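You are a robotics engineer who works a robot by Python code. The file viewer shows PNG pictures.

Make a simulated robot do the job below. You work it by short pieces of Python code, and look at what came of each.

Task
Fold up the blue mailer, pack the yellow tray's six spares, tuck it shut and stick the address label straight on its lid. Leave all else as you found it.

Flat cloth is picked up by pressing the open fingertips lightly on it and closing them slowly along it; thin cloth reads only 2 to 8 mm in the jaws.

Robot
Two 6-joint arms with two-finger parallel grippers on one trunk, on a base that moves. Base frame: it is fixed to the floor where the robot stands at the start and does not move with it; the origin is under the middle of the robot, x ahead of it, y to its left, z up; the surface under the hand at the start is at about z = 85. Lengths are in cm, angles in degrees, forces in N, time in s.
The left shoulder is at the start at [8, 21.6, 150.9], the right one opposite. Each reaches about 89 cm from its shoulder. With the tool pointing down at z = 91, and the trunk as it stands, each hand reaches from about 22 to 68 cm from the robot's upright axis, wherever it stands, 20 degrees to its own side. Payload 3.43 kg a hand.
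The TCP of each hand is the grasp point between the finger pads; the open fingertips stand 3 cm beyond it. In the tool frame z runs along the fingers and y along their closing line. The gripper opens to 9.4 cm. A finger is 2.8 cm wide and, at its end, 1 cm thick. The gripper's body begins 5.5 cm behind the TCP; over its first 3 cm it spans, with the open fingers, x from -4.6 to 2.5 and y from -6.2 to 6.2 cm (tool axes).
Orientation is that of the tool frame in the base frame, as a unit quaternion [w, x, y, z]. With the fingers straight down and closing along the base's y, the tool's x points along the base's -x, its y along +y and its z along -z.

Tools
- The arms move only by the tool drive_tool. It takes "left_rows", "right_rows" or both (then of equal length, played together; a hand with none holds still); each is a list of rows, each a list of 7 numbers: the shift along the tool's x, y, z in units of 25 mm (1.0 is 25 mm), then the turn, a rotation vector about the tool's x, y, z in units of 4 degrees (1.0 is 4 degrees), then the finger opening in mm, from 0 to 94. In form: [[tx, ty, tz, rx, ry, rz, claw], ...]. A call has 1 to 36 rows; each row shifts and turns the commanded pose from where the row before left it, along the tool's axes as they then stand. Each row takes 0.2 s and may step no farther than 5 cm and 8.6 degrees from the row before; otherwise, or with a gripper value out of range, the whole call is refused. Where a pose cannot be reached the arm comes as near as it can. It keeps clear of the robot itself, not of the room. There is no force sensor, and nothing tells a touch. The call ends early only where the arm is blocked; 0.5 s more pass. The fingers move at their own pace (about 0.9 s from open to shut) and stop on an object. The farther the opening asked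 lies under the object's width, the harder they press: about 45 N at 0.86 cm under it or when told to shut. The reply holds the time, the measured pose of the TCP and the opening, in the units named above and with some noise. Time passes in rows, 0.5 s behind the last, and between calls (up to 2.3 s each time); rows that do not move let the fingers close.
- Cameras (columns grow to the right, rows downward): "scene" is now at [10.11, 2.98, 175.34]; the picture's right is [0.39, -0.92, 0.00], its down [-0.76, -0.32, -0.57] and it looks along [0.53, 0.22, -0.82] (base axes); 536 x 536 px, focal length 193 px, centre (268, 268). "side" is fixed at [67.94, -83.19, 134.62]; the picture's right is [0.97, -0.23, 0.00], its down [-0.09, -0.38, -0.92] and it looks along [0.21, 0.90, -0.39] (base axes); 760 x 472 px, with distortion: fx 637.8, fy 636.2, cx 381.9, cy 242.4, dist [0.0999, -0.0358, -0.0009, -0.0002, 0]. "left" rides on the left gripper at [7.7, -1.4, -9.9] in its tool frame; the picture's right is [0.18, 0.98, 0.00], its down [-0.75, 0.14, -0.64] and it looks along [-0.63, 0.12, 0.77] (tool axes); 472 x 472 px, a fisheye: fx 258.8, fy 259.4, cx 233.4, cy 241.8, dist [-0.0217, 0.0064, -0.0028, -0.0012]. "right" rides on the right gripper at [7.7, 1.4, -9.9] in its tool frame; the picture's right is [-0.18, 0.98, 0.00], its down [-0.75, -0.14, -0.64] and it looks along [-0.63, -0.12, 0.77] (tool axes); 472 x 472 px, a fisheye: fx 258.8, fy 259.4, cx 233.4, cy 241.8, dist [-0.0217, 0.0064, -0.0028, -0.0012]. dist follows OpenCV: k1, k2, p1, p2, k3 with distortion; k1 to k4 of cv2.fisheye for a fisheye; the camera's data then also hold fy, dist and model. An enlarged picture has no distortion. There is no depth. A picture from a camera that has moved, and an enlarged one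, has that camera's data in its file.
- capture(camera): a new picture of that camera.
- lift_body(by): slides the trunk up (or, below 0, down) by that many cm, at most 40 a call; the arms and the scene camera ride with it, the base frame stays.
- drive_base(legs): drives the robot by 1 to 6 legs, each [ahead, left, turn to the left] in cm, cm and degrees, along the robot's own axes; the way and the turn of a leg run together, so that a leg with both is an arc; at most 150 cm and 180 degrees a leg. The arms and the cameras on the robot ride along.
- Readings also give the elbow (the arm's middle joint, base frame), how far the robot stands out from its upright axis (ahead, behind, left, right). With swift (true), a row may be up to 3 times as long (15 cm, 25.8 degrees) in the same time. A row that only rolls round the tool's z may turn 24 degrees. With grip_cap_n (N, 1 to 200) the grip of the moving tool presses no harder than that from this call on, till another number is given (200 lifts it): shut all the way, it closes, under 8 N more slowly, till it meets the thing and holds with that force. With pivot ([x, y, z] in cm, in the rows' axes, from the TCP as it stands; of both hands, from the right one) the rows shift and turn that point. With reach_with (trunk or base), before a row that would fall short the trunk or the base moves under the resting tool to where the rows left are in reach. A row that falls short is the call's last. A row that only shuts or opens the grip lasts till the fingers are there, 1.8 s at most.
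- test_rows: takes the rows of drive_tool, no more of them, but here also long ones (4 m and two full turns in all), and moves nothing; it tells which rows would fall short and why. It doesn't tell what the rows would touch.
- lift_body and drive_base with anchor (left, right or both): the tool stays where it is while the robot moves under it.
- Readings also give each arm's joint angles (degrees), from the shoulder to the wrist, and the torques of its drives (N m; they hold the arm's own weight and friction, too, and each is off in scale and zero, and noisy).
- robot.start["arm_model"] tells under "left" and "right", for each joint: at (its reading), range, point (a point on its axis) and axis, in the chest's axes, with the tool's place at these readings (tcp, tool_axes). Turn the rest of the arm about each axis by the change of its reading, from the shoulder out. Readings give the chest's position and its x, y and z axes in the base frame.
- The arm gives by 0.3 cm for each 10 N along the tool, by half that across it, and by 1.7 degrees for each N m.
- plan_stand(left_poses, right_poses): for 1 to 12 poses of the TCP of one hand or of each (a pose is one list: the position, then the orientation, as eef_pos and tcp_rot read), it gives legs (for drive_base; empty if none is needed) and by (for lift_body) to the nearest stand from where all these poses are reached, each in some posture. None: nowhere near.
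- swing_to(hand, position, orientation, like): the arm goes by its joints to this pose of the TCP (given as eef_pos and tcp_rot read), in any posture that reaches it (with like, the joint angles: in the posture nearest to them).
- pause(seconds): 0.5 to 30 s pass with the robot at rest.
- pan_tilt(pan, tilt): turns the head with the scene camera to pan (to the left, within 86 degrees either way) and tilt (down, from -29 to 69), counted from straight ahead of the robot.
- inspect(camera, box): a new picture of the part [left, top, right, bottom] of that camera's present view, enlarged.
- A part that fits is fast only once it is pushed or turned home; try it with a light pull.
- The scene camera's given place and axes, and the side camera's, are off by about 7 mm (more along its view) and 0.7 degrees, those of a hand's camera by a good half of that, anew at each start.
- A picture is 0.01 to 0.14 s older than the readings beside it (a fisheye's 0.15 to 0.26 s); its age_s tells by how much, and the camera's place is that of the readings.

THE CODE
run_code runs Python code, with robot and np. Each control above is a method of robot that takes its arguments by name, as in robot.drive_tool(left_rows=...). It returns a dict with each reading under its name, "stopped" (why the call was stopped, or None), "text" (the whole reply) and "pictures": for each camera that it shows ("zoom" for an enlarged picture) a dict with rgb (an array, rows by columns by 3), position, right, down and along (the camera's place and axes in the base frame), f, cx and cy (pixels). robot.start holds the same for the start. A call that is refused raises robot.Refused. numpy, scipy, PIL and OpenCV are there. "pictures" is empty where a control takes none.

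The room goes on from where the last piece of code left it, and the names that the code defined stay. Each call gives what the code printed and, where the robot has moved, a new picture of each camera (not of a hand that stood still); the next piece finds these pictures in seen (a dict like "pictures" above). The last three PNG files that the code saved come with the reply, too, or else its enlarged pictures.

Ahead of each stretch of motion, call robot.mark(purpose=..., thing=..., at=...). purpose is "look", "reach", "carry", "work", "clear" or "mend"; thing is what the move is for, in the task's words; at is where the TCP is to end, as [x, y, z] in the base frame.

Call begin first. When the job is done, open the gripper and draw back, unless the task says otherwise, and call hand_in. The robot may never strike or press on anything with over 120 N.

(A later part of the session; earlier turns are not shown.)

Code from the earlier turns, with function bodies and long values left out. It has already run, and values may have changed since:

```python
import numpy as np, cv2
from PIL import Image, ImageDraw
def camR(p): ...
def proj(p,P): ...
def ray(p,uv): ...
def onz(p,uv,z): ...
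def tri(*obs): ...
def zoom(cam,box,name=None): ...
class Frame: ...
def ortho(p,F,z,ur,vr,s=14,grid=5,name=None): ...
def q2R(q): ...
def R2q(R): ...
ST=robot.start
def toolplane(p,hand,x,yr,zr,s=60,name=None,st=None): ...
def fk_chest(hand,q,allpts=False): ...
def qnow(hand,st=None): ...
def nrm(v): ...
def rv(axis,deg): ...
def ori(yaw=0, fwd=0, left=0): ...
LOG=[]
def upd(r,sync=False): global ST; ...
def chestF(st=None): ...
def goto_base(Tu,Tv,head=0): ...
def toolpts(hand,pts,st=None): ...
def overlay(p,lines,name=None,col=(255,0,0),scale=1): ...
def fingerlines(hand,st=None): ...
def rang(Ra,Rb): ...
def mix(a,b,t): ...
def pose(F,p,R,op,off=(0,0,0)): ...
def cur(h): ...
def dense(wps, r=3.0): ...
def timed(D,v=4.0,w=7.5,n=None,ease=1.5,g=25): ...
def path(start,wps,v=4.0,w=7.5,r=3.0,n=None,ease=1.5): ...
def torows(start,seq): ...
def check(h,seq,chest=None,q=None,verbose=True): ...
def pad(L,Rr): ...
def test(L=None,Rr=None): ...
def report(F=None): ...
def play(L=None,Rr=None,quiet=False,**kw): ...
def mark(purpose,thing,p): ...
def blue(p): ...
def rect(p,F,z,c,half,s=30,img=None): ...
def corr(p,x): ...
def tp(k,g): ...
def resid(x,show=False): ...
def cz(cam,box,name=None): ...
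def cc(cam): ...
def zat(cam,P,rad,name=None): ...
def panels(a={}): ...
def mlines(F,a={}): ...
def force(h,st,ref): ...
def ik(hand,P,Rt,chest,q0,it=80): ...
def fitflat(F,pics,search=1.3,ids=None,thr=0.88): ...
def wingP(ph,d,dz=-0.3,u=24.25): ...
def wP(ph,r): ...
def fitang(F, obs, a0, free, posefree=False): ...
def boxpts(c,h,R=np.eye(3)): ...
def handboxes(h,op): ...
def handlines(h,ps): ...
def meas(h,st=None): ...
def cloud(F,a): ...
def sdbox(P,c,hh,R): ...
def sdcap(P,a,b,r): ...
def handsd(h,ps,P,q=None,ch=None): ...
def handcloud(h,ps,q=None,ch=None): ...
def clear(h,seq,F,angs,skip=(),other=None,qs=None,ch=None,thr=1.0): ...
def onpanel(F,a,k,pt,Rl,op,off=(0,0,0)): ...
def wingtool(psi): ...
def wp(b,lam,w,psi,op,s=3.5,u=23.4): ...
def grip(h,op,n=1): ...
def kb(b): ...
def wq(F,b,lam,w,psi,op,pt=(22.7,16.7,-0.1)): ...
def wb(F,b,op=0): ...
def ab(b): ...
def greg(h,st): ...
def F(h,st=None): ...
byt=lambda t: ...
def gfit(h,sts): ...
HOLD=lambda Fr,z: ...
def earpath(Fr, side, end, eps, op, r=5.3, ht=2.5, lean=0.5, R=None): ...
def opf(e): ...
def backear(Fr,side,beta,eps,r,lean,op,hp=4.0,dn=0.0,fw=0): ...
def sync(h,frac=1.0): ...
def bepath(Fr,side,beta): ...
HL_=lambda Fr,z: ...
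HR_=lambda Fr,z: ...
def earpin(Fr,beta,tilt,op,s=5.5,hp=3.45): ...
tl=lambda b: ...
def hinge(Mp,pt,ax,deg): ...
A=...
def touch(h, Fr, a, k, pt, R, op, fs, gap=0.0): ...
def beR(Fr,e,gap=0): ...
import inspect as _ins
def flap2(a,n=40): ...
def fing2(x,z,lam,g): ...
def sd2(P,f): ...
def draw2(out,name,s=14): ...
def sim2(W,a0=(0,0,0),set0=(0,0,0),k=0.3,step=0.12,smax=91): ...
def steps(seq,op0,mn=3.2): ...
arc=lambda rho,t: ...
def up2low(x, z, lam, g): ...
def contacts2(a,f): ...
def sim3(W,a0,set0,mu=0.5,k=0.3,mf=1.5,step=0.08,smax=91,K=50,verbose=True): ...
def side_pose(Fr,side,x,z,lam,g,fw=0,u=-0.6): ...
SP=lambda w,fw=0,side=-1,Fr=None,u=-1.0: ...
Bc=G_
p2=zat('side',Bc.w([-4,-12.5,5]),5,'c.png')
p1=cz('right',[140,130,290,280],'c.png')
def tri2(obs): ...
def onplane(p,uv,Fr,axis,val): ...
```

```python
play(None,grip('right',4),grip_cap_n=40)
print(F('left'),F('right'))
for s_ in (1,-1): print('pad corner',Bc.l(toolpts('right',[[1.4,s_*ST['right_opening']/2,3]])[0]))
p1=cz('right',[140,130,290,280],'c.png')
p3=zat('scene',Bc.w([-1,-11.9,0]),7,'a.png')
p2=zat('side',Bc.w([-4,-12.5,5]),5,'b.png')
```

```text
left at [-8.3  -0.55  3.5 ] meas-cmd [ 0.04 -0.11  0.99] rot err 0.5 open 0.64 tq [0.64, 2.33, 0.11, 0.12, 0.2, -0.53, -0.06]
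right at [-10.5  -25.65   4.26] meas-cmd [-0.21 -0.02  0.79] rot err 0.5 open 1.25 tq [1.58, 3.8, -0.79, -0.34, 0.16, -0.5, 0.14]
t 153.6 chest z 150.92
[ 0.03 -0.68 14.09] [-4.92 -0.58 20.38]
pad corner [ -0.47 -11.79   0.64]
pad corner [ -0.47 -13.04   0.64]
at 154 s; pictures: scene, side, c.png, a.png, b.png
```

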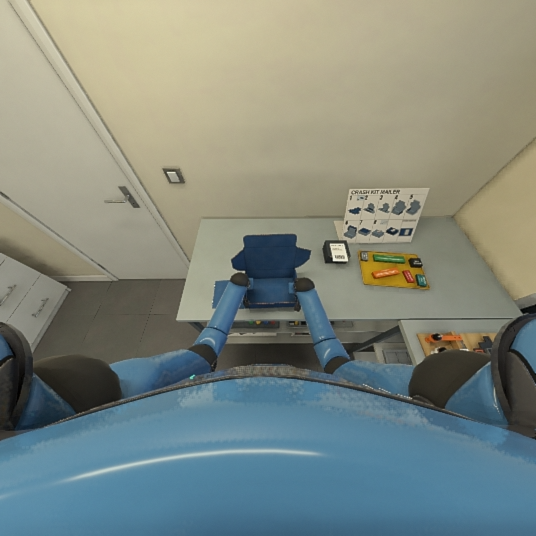

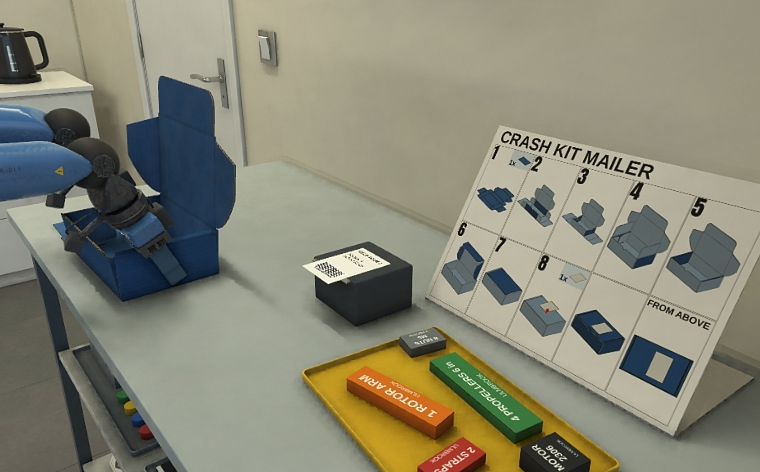

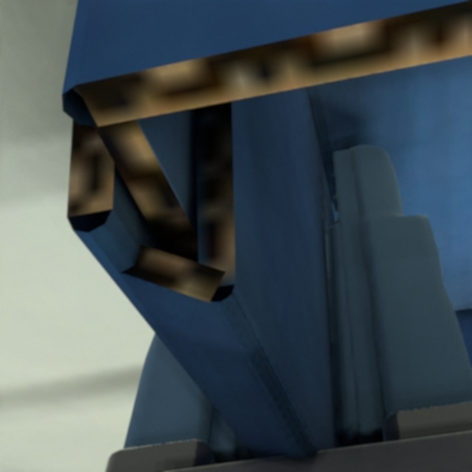

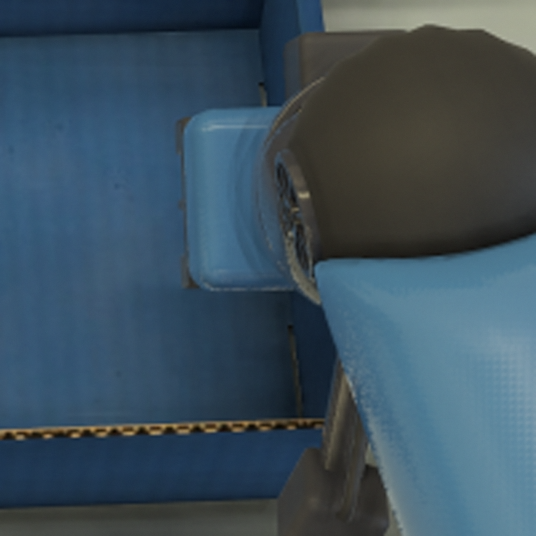

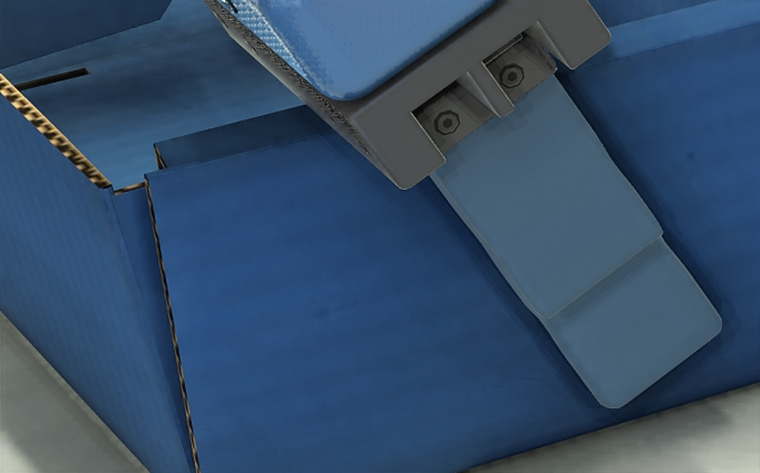

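```python
c=cur('right'); Rn=rv(Bc.R[:,0],-2.5)@c[1]
t1=(c[0]+Bc.R@np.array([0.0,0,0.0]),Rn,4.); t2=(c[0]+Bc.R@np.array([-0.1,0,-0.45]),Rn,4.)
play(None,path(c,[t1],n=3)+path(t1,[t2],n=4),grip_cap_n=4)
print(F('left'),F('right'))
for s_ in (1,-1): print('pad corner',Bc.l(toolpts('right',[[1.4,s_*ST['right_opening']/2,3]])[0]))
p1=cz('right',[140,130,290,280],'c.png')
p3=zat('scene',Bc.w([-1,-11.9,0]),7,'a.png')
p2=zat('side',Bc.w([-4,-12.5,5]),5,'b.png')
```

```text
left at [-8.3  -0.55  3.5 ] meas-cmd [ 0.04 -0.11  0.99] rot err 0.6 open 0.64 tq [-0.03, 2.27, 0.06, 0.15, 0.46, -0.65, -0.03]
right at [-10.46 -25.7    4.07] meas-cmd [-0.07 -0.06  1.05] rot err 1.4 open 1.43 tq [0.29, 2.23, -0.81, -2.67, 0.51, -0.8, 0.19]
t 155.2 chest z 150.8
[ 1.22  0.47 13.31] [-6.15 -2.76 27.13]
pad corner [ -0.45 -11.83   0.43]
pad corner [ -0.45 -13.26   0.47]
at 155 s; pictures: scene, side, c.png, a.png, b.png
```

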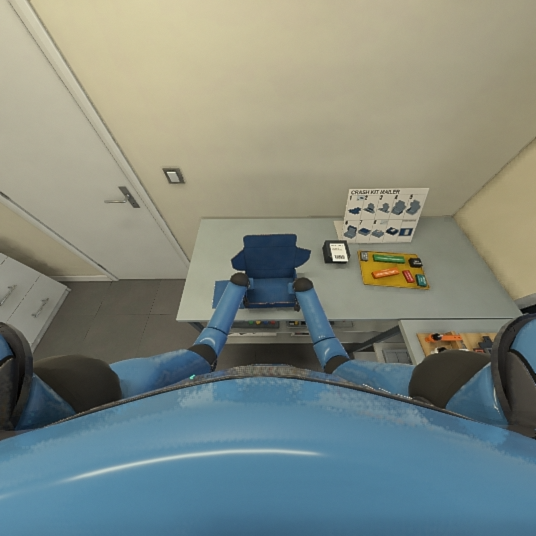

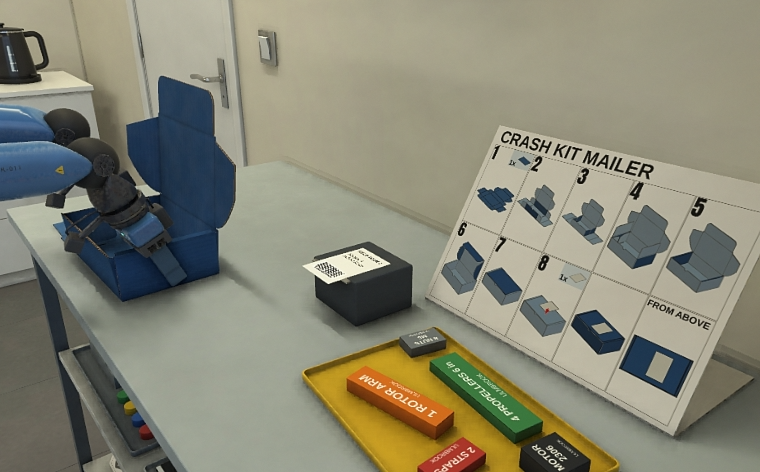

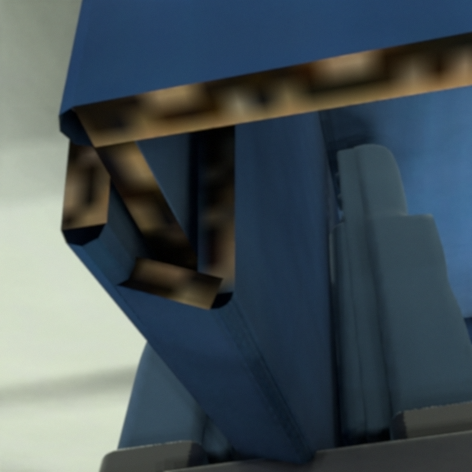

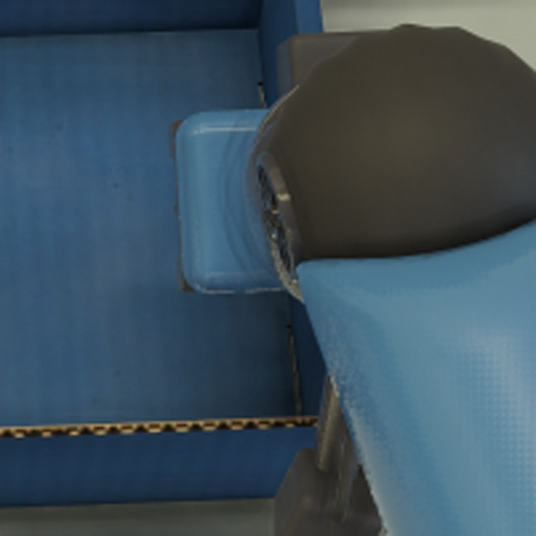

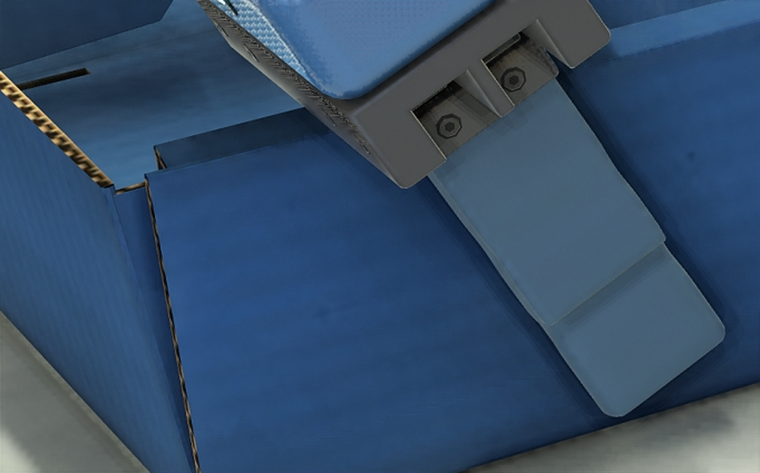

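```python
pz=zat('side',Bc.w([-5,-12.5,7.5]),3.0)
L_=[toolpts('right',[[2.5,-5.2,-5.5],[2.5,5.2,-5.5]]),toolpts('right',[[2.5,0.3,-5.5]]),toolpts('right',[[2.5,-5.2,-5.5],[-2.5,-5.2,-5.5]])]
overlay(pz,L_+[Bc.w(np.array([[-7.9,-12.1,z],[7.9,-12.1,z]])) for z in (7.9,8.2)],'a.png',scale=1.5)
print(Bc.l(toolpts('right',[[2.5,0.3,-5.5]])))
for nm,uv,u_ in (('outer out',(61,228),-8.3),('outer in',(107,224),-8.3),('rim o top',(120,284),-7.9),('rim o bot',(140,260),-7.9),('rim i top',(210,308),-7.9),('rim i bot',(222,278),-7.9),('inner in-face',(234,292),-7.9)):
    print(nm,np.round(onplane(p1,uv,Bc,0,u_),2))
pl=zat('left',Bc.w([0,25,0]),8,'b.png')
```

```text
[[ -4.92 -12.08   7.76]]
outer out [ -8.3  -12.95   7.66]
outer in [ -8.3  -12.69   7.68]
rim o top [ -7.9  -12.77   7.81]
rim o bot [ -7.9  -12.65   7.66]
rim i top [ -7.9  -12.23   8.04]
rim i bot [ -7.9  -12.16   7.86]
inner in-face [ -7.9  -12.09   7.96]
at 155 s; pictures: a.png, b.png
```

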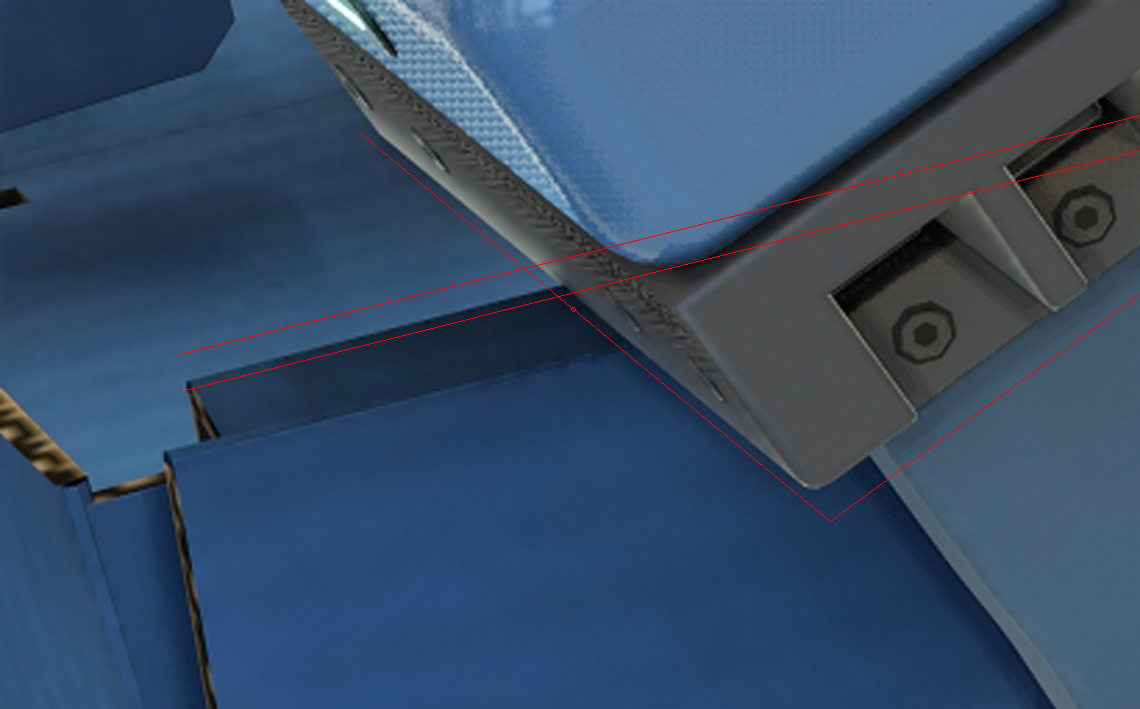

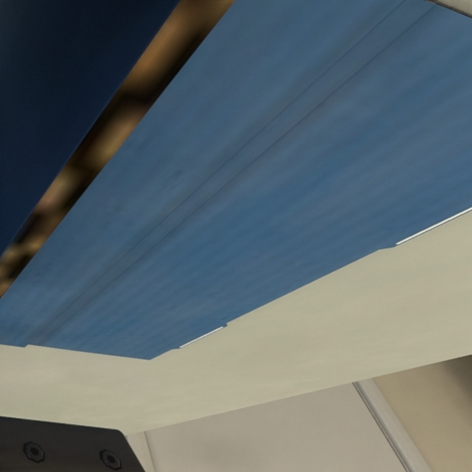

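```python
c=cur('right'); t2=(c[0]+Bc.R@np.array([-0.08,-0.05,-0.4]),c[1],4.)
play(None,path(c,[t2],n=3))
print(F('left'),F('right'))
for s_ in (1,-1): print('pad corner',Bc.l(toolpts('right',[[1.4,s_*ST['right_opening']/2,3]])[0]))
p1=cz('right',[140,130,290,280],'c.png')
p3=zat('scene',Bc.w([-1,-11.9,0]),7,'a.png')
pz=zat('side',Bc.w([-5,-12.5,7.5]),3.0); overlay(pz,[Bc.w(np.array([[-7.9,-12.1,z],[7.9,-12.1,z]])) for z in (7.9,8.2)],'b.png')
```

```text
left at [-8.31 -0.54  3.49] meas-cmd [ 0.03 -0.1   0.98] rot err 0.6 open 0.64 tq [0.78, 2.42, 0.27, -0.18, 0.2, -0.8, -0.06]
right at [-10.59 -25.75   3.98] meas-cmd [-0.12 -0.06  1.36] rot err 1.6 open 1.44 tq [1.3, 0.23, -0.74, -4.36, 0.03, -0.98, 0.18]
t 156.2 chest z 150.95
[ 0.61 -1.03 13.96] [-7.43 -0.39 32.15]
pad corner [ -0.6  -11.87   0.35]
pad corner [ -0.59 -13.31   0.38]
at 156 s; pictures: scene, side, c.png, a.png, b.png
```

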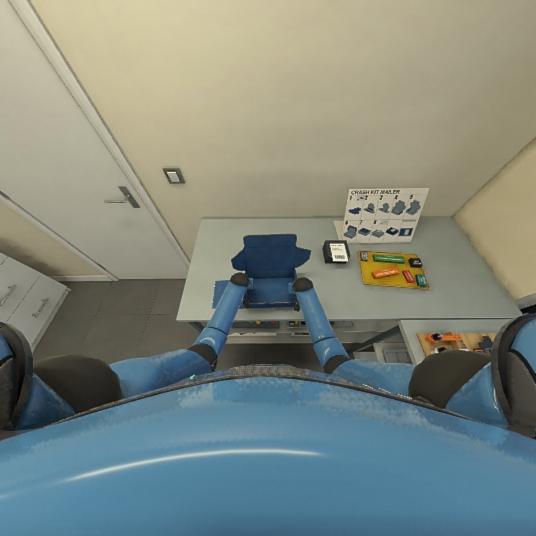

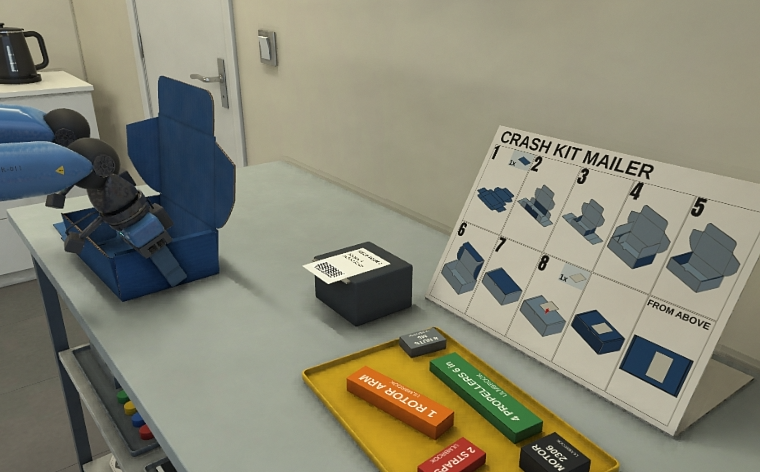

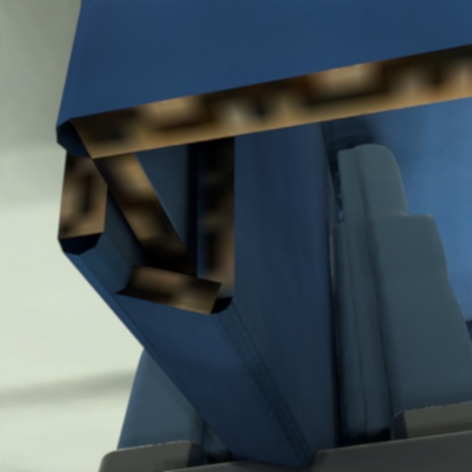

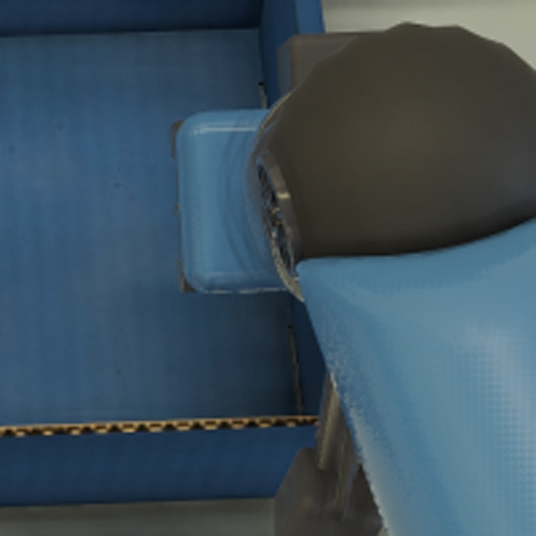

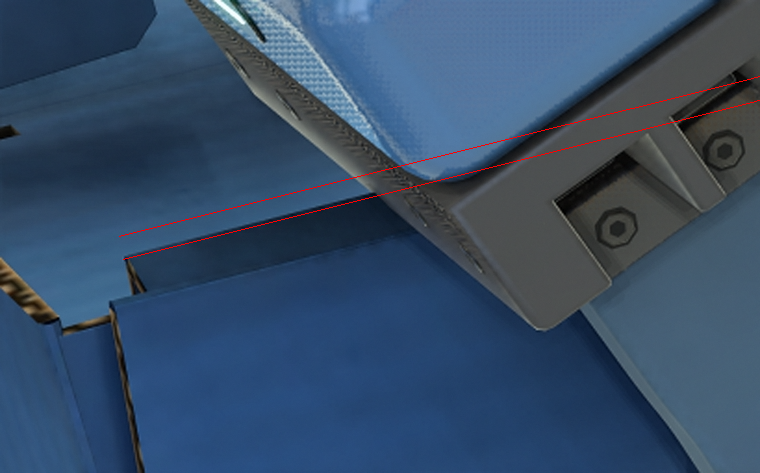

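```python
c=cur('right'); c1=(c[0],c[1],28.)
up=side_pose(Bc,-1,13.7,2.4,0,2.8,fw=25,u=-0.5)
mark('clear','blue mailer: right inner wall',up)
play(None,[c1]+path(c1,[up],v=1.2),grip_cap_n=200)
print(F('left'),F('right'))
p1=cz('right',[130,30,290,190],'c.png')
p3=zat('scene',Bc.w([-1,-11.9,0]),7,'a.png')
pz=zat('side',Bc.w([-4,-12.5,6]),5.0,'b.png')
```

```text
left at [-8.3  -0.55  3.5 ] meas-cmd [ 0.04 -0.11  0.99] rot err 0.4 open 0.64 tq [0.64, 3.49, 0.14, 0.31, 0.27, -0.26, -0.02]
right at [-10.77 -25.76   6.04] meas-cmd [-0.21 -0.22  0.02] rot err 0.8 open 2.84 tq [2.56, 9.96, -0.97, 6.69, -0.42, 0.28, 0.08]
t 158.1 chest z 150.93
[-1.87 -0.09 14.84] [-0.54  2.06 -0.3 ]
at 158 s; pictures: scene, right, side, c.png, a.png, b.png
```

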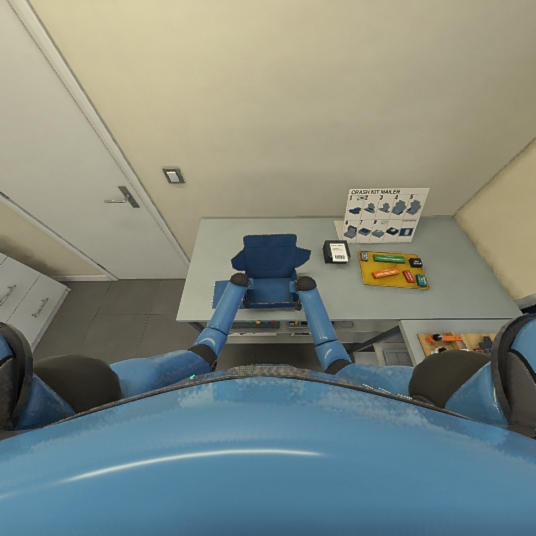

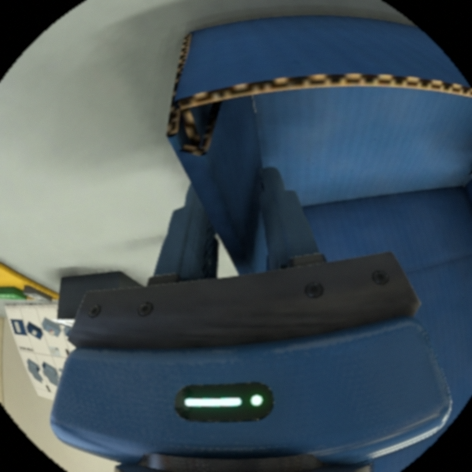

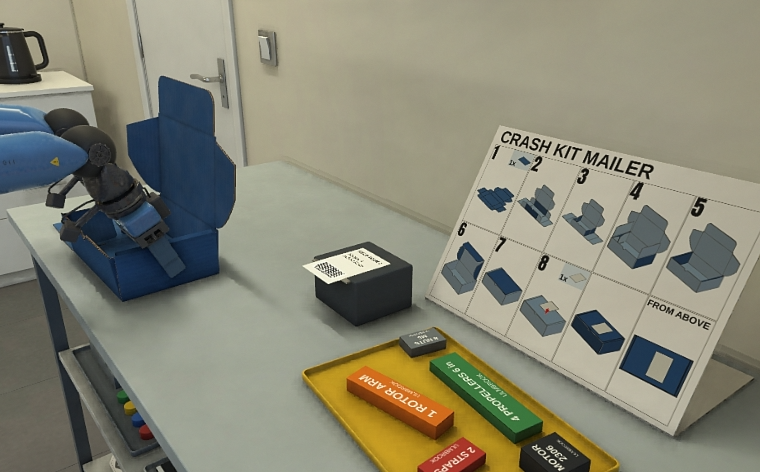

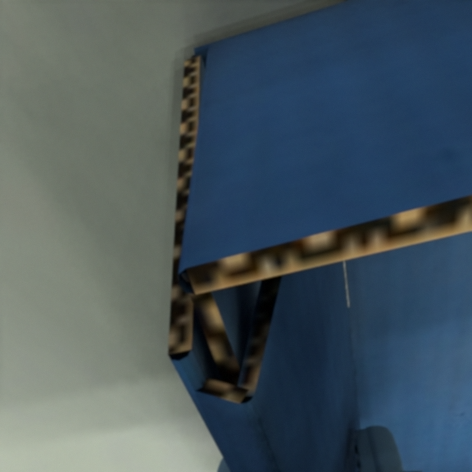

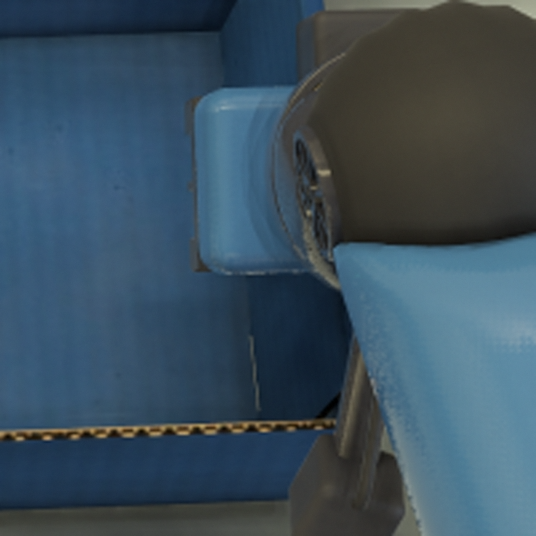

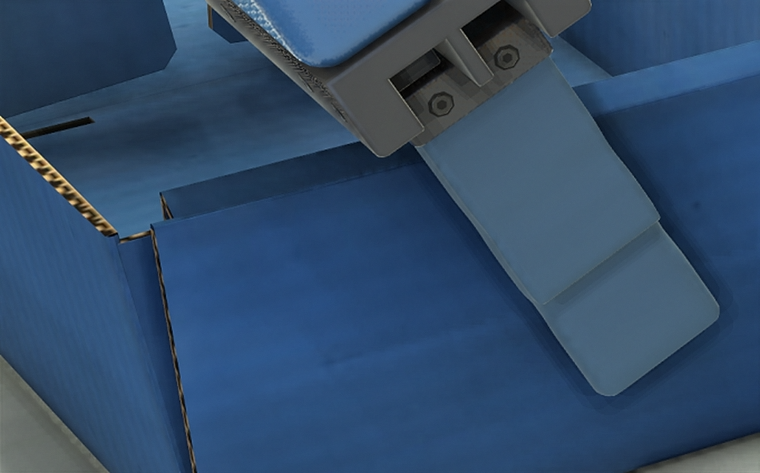

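```python
q1=zat('side',Bc.w([8.5,-12.5,5]),4.0); overlay(q1,mlines(Bc,dict(A,b=85.5)),'a.png')
q2=zat('side',Bc.w([8.5,-8,22]),12.0); overlay(q2,mlines(Bc,dict(A,b=85.5)),'b.png')
q3=zat('side',Bc.w([4,12.5,4]),6.0); overlay(q3,mlines(Bc,dict(A,b=85.5)),'c.png')
print(onplane(pz,(112,233),Bc,1,-12.6))
```

```text
[ -8.95 -12.6    7.63]
at 158 s; pictures: a.png, b.png, c.png
```

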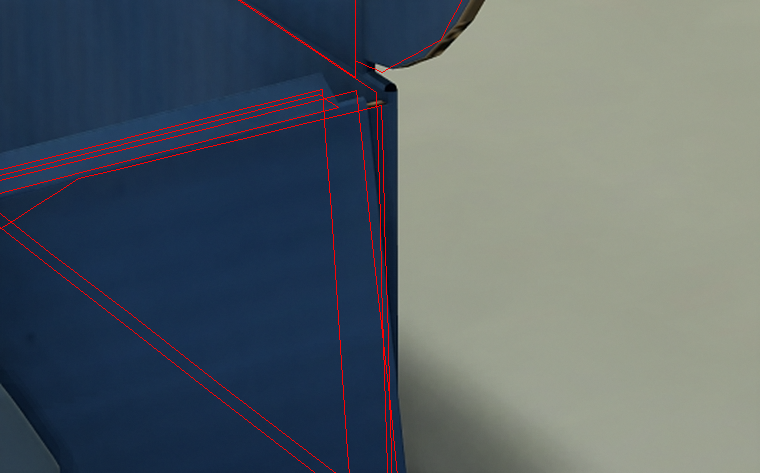

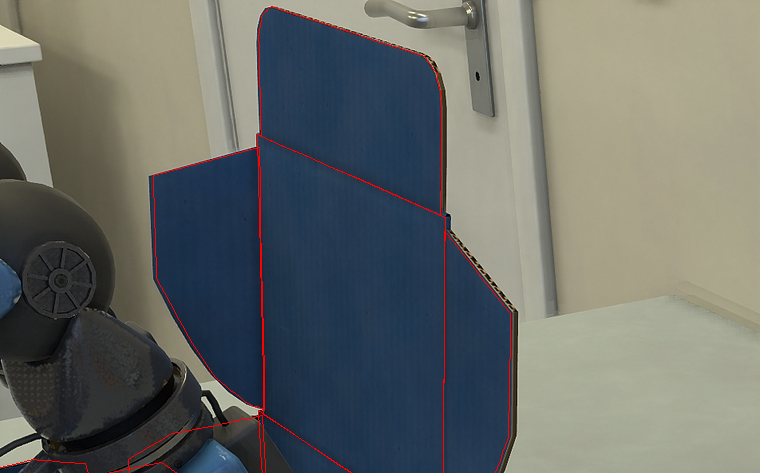

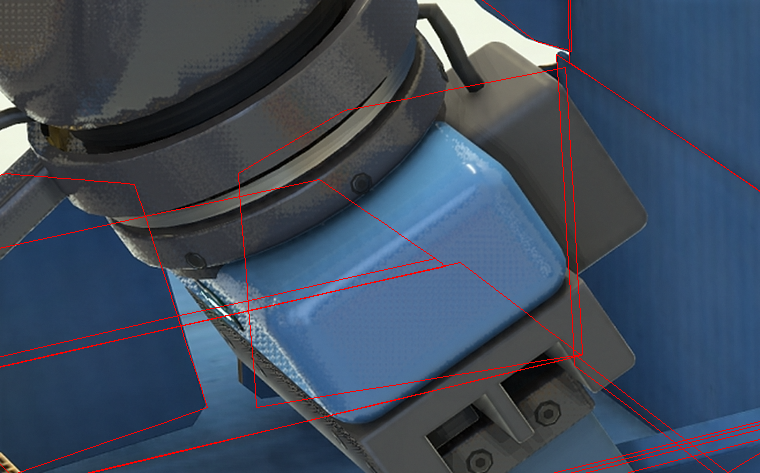

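```python
def pinch_pose(Fr,side,xc,z,g,u,fw=25,lam=0): return side_pose(Fr,side,xc+g/2,z,lam,g,fw=fw,u=u)
c=cur('right'); cl=cur('left')
a1=pinch_pose(Bc,-1,12.35,1.5,1.3,-0.3); a2=pinch_pose(Bc,-1,12.38,-0.7,1.3,-0.45)
Rr=[(p,R,13.) for p,R,o in path(c,[a1],n=3)]+[a1]*3+path(a1,[a2],v=0.45,ease=1)
Ll=[cl]*4+[(cl[0],cl[1],16.)]*(len(Rr)-4)
mark('mend','blue mailer: right inner wall',a2)
play(Ll,Rr,grip_cap_n=200)
print(F('left'),F('right'))
for s_ in (1,-1): print('pad corner',Bc.l(toolpts('right',[[1.4,s_*ST['right_opening']/2,3]])[0]))
p1=cz('right',[140,130,290,280],'c.png')
p3=zat('scene',Bc.w([-1,-11.9,0]),7,'a.png')
pz=zat('side',Bc.w([0,-12.5,6]),7.0); overlay(pz,[Bc.w(np.array([[-7.9,-12.1,z],[7.9,-12.1,z]])) for z in (7.9,)],'b.png')
```

```text
left at [-8.31 -0.56  3.66] meas-cmd [ 0.03 -0.13  1.15] rot err 0.8 open 1.55 tq [1.51, 1.84, -0.17, 0.12, -0.13, -1.14, -0.14]
right at [-10.55 -25.69   4.11] meas-cmd [-0.04 -0.06  1.19] rot err 0.8 open 1.37 tq [1.69, 2.17, -0.85, -2.38, -0.04, -0.75, 0.17]
t 161.5 chest z 150.86
[ 2.82 -3.1  11.26] [-6.6  -0.13 26.51]
pad corner [ -0.54 -11.75   0.49]
pad corner [ -0.54 -13.12   0.49]
at 162 s; pictures: scene, right, left, side, c.png, a.png, b.png
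```

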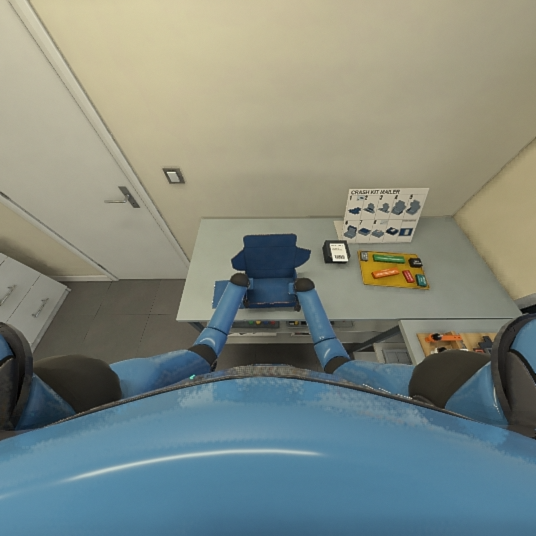

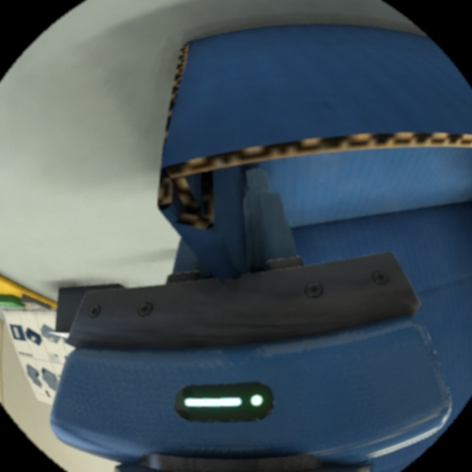

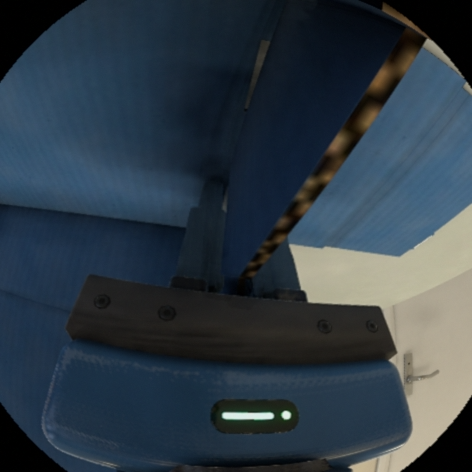

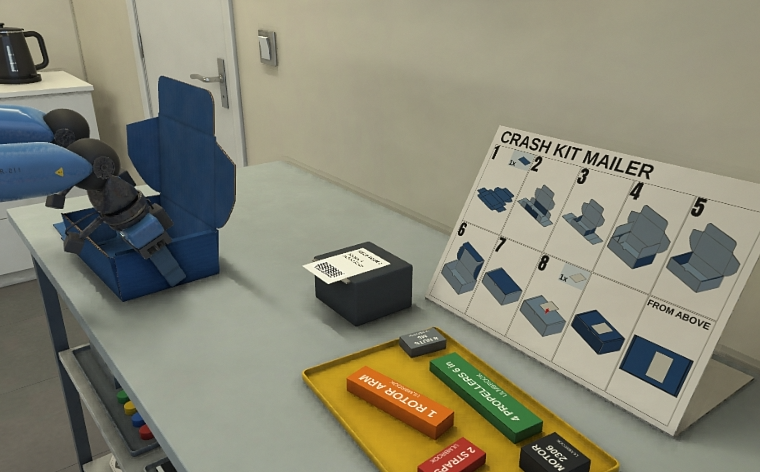

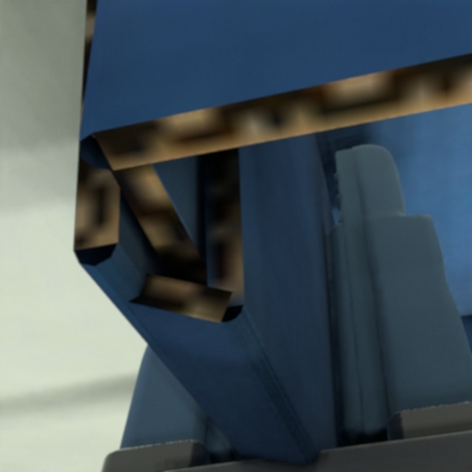

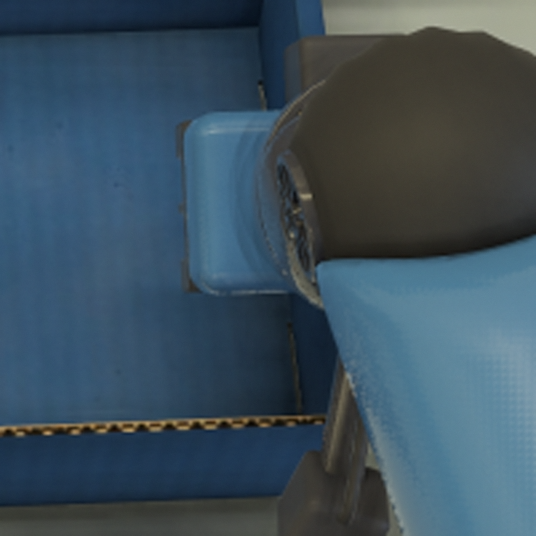

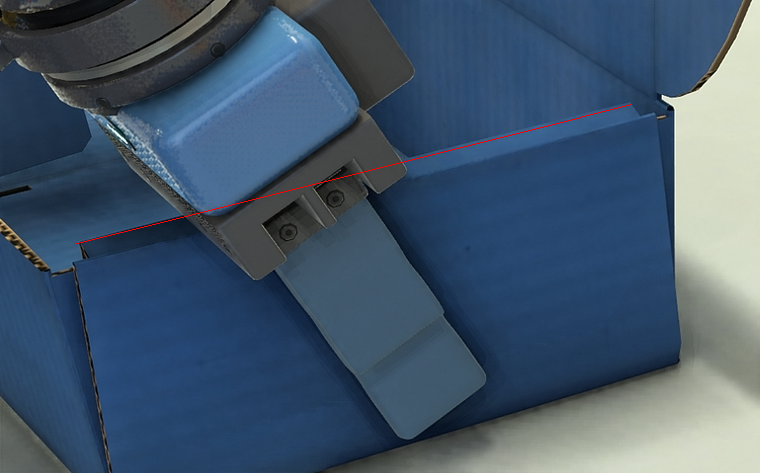

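```python
for nm,uv,u_ in (('outer out',(74,248),-8.3),('outer in',(117,244),-8.3),('rim o top',(130,301),-7.9),('rim o bot',(147,274),-7.9),('rim i top',(222,322),-7.9),('rim i bot',(232,292),-7.9),('inner in-face',(244,305),-7.9)):
    print(nm,np.round(onplane(p1,uv,Bc,0,u_),2))
A.update(f=85.5,b=85.5)
cl=cur('left'); ml=meas('left'); print(Bc.l(toolpts('left',[[1.4,0,3]])))
u1=(ml[0]+Bc.R@np.array([-0.5,0,7.5]),cl[1],20.)
u2=side_pose(Bc,1,17,9.5,28,5.0,fw=14,u=0)
Lu=path(cl,[u1,u2],v=3,r=2)
qs=check('left',Lu); test(Lu,None)
othR=([cur('right')],[qnow('right')])
r_=clear('left',Lu[1:],Bc,A,other=othR,qs=qs[1:],thr=1.2)
```

```text
outer out [ -8.3  -12.98   7.82]
outer in [ -8.3  -12.73   7.84]
rim o top [ -7.9  -12.81   7.95]
rim o bot [ -7.9  -12.71   7.79]
rim i top [ -7.9  -12.26   8.19]
rim i bot [ -7.9 -12.2   8. ]
inner in-face [ -7.9  -12.13   8.1 ]
[[ 2.1  12.62  0.04]]
left rows 8 ik err 0.00 margin 30 jump 9 lowest(elbow/wrist/cam) 7.7 q end [  3.   6.  93.  28. -85.   2.]
every row is in reach
left clearance {('efL', 'fin-'): (1.0, 0), ('ebL', 'tip+'): (1.0, 0), ('ebL', 'fin+'): (1.0, 0), ('ebL', 'tip-'): (0.6, 0), ('ebL', 'fin-'): (0.6, 0), 'bench': (2.9, 0), 'other hand': (14.3, 0)}
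at 162 s; pictures: scene, side
```

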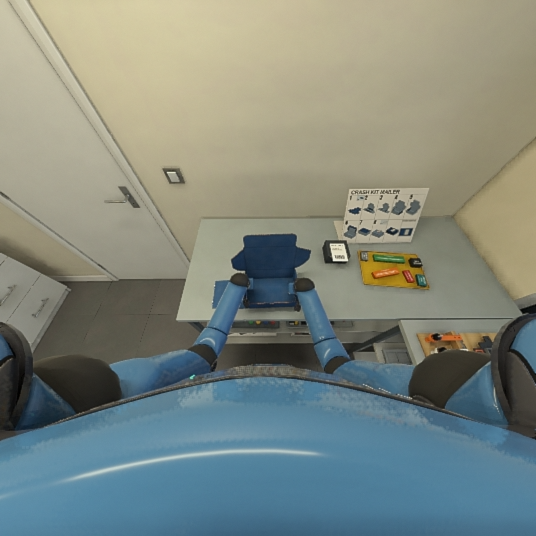

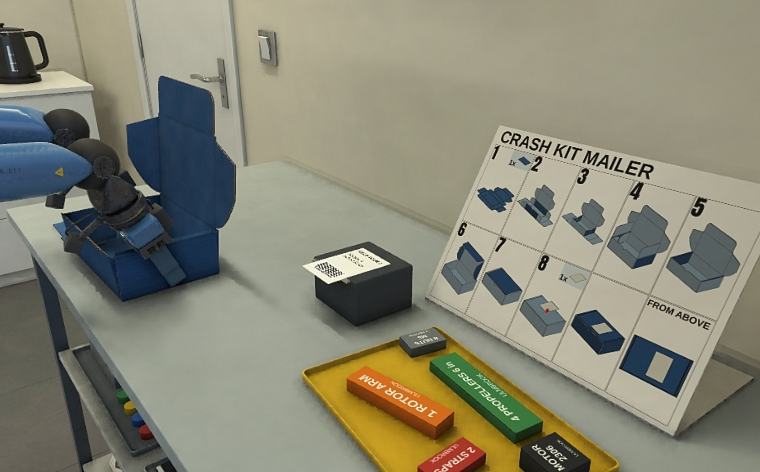

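```python
mark('clear','blue mailer: left back ear',Lu[-1])
play(Lu,None)
print(F('right'))
k1=zat('left',Bc.w([4.3,-12,0.3]),3.0,'a.png')
k2=zat('left',Bc.w([-4.3,-12,0.3]),3.0,'b.png')
k3=zat('left',Bc.w([0,-12,3]),10.0,'c.png')
```

```text
left at [-10.04   3.18  13.79] meas-cmd [-0.06  0.09 -0.06] rot err 0.1 open 5.02 tq [0.41, 9.65, 0.09, 5.29, 0.75, 0.48, -0.05]
right at [-10.57 -25.71   3.91] meas-cmd [-0.06 -0.09  0.99] rot err 1.3 open 1.37 tq [1.76, 4.38, -0.86, -1.17, 0.09, 0.05, 0.19]
t 164.3 chest z 150.88
[-9.77 -0.92 25.95]
at 164 s; pictures: scene, left, side, a.png, b.png, c.png
```

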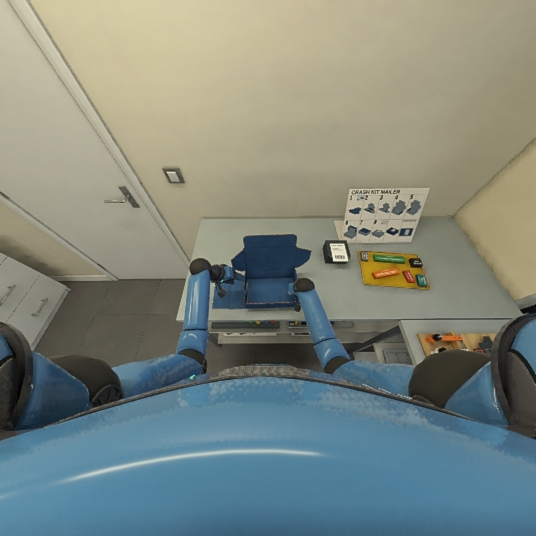

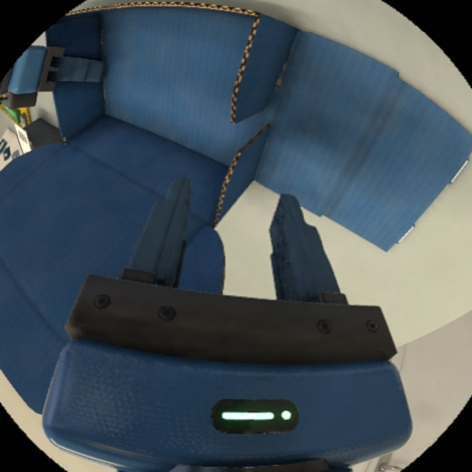

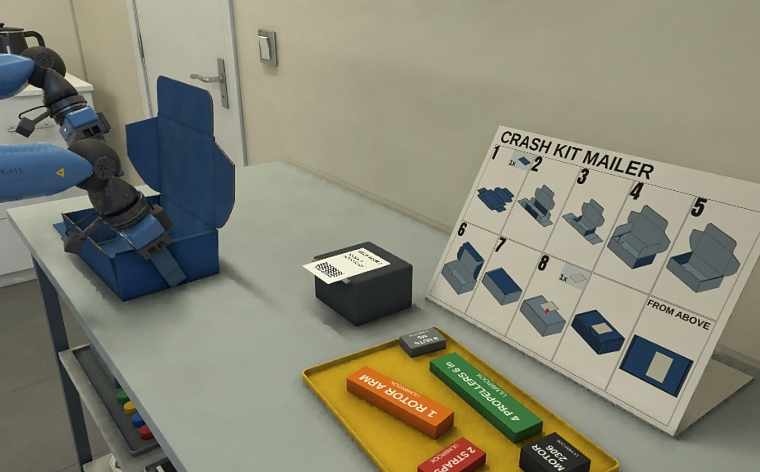

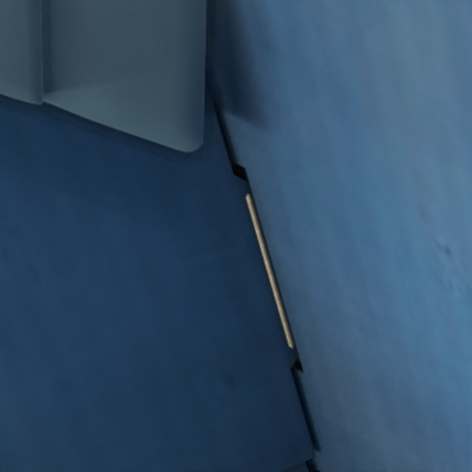

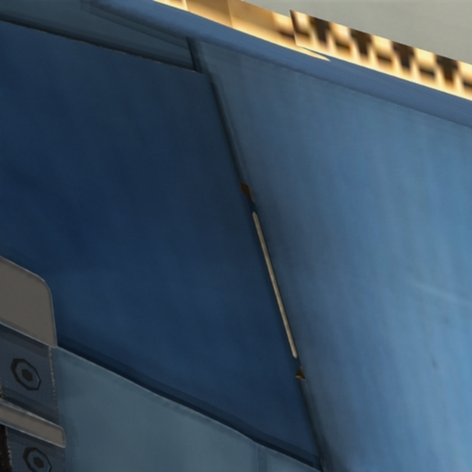

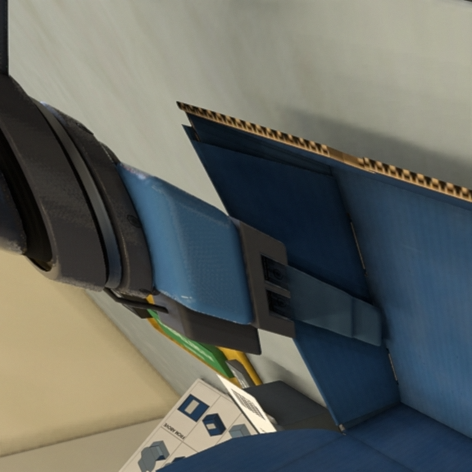

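```python
k1=zat('left',Bc.w([4.3,-12,0.3]),2.0); im=Image.fromarray(k1['rgb']).crop((160,100,380,420)).resize((880,1280),Image.BICUBIC); im=im.point(lambda v:min(255,int(255*(v/255)**0.65))); im.save('a.png')
k2=zat('left',Bc.w([4.3,28.9,0]),2.0,'b.png')
k3=zat('left',Bc.w([-4.3,12.2,0]),2.5,'c.png')
print(Bc.l(k1['position']),k1['f'])
```

```text
[-9.55 18.59 21.19] 1760.8
at 164 s; pictures: a.png, b.png, c.png
```

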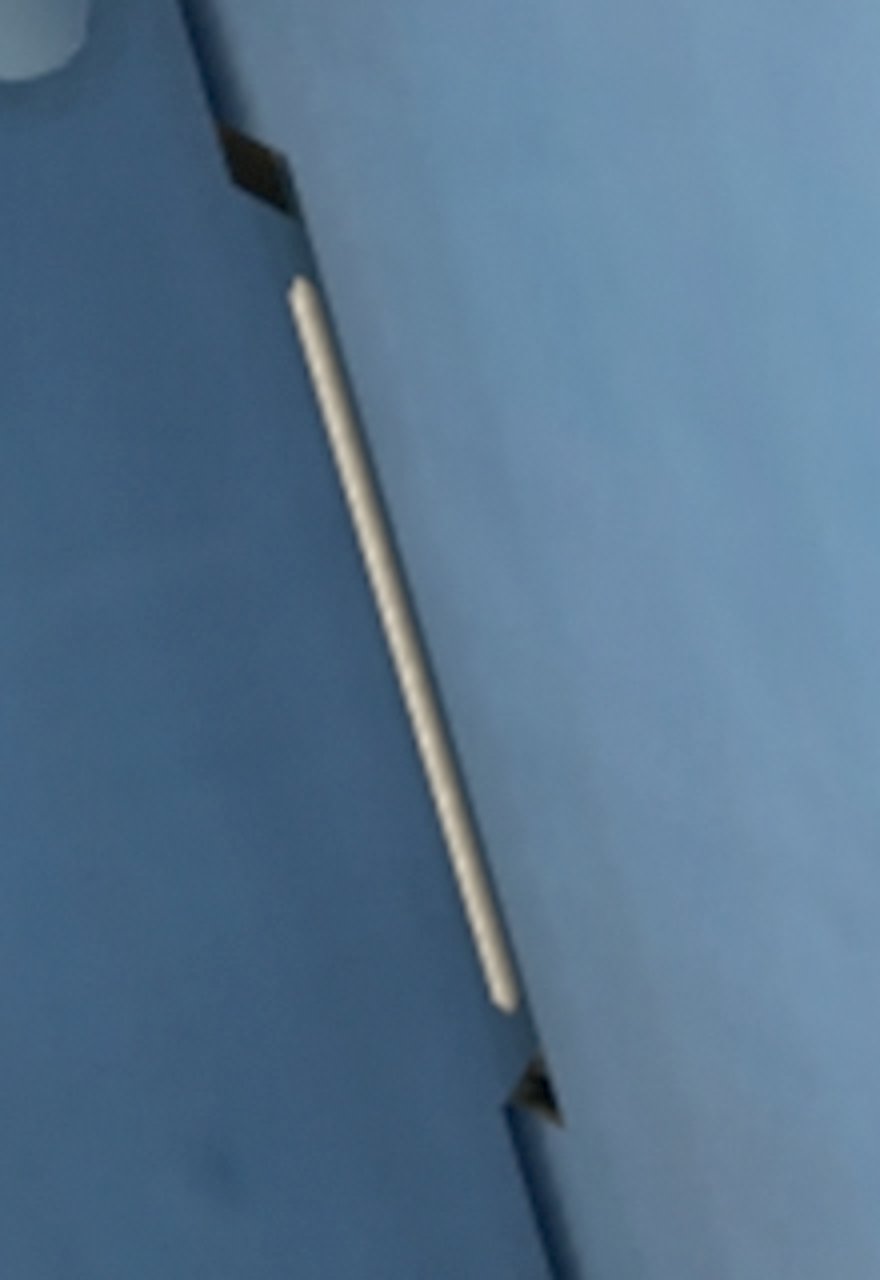

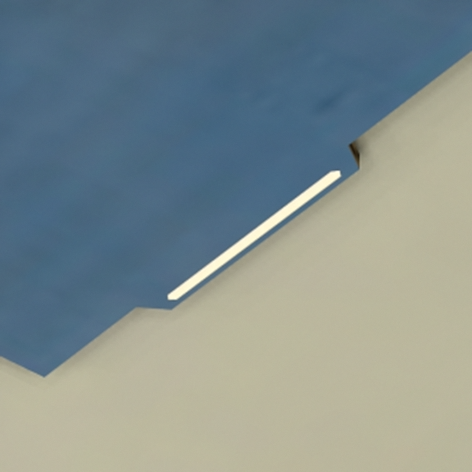

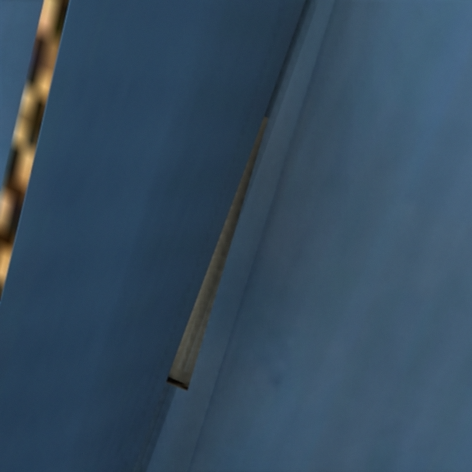

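```python
k4=zat('left',Bc.w([0,13,0]),9); k4.keys()
Image.fromarray(k4['rgb']).point(lambda v:min(255,int(255*(v/255)**0.65))).resize((944,944)).save('a.png')
k5=zat('left',Bc.w([-3.5,12.5,0]),2.2)
im=ortho(k5,Bc,0,(-6.5,-1.5),(10.5,14.5),s=160,grid=0.5); im.point(lambda v:min(255,int(255*(v/255)**0.65))).save('b.png')
k6=zat('left',Bc.w([5,22,0]),9)
k7=zat('left',Bc.w([6,21,0]),2.2)
im=ortho(k7,Bc,0,(4,9),(19,23),s=160,grid=0.5); im.point(lambda v:min(255,int(255*(v/255)**0.8))).save('c.png')
```

```text
at 164 s; pictures: a.png, b.png, c.png
```

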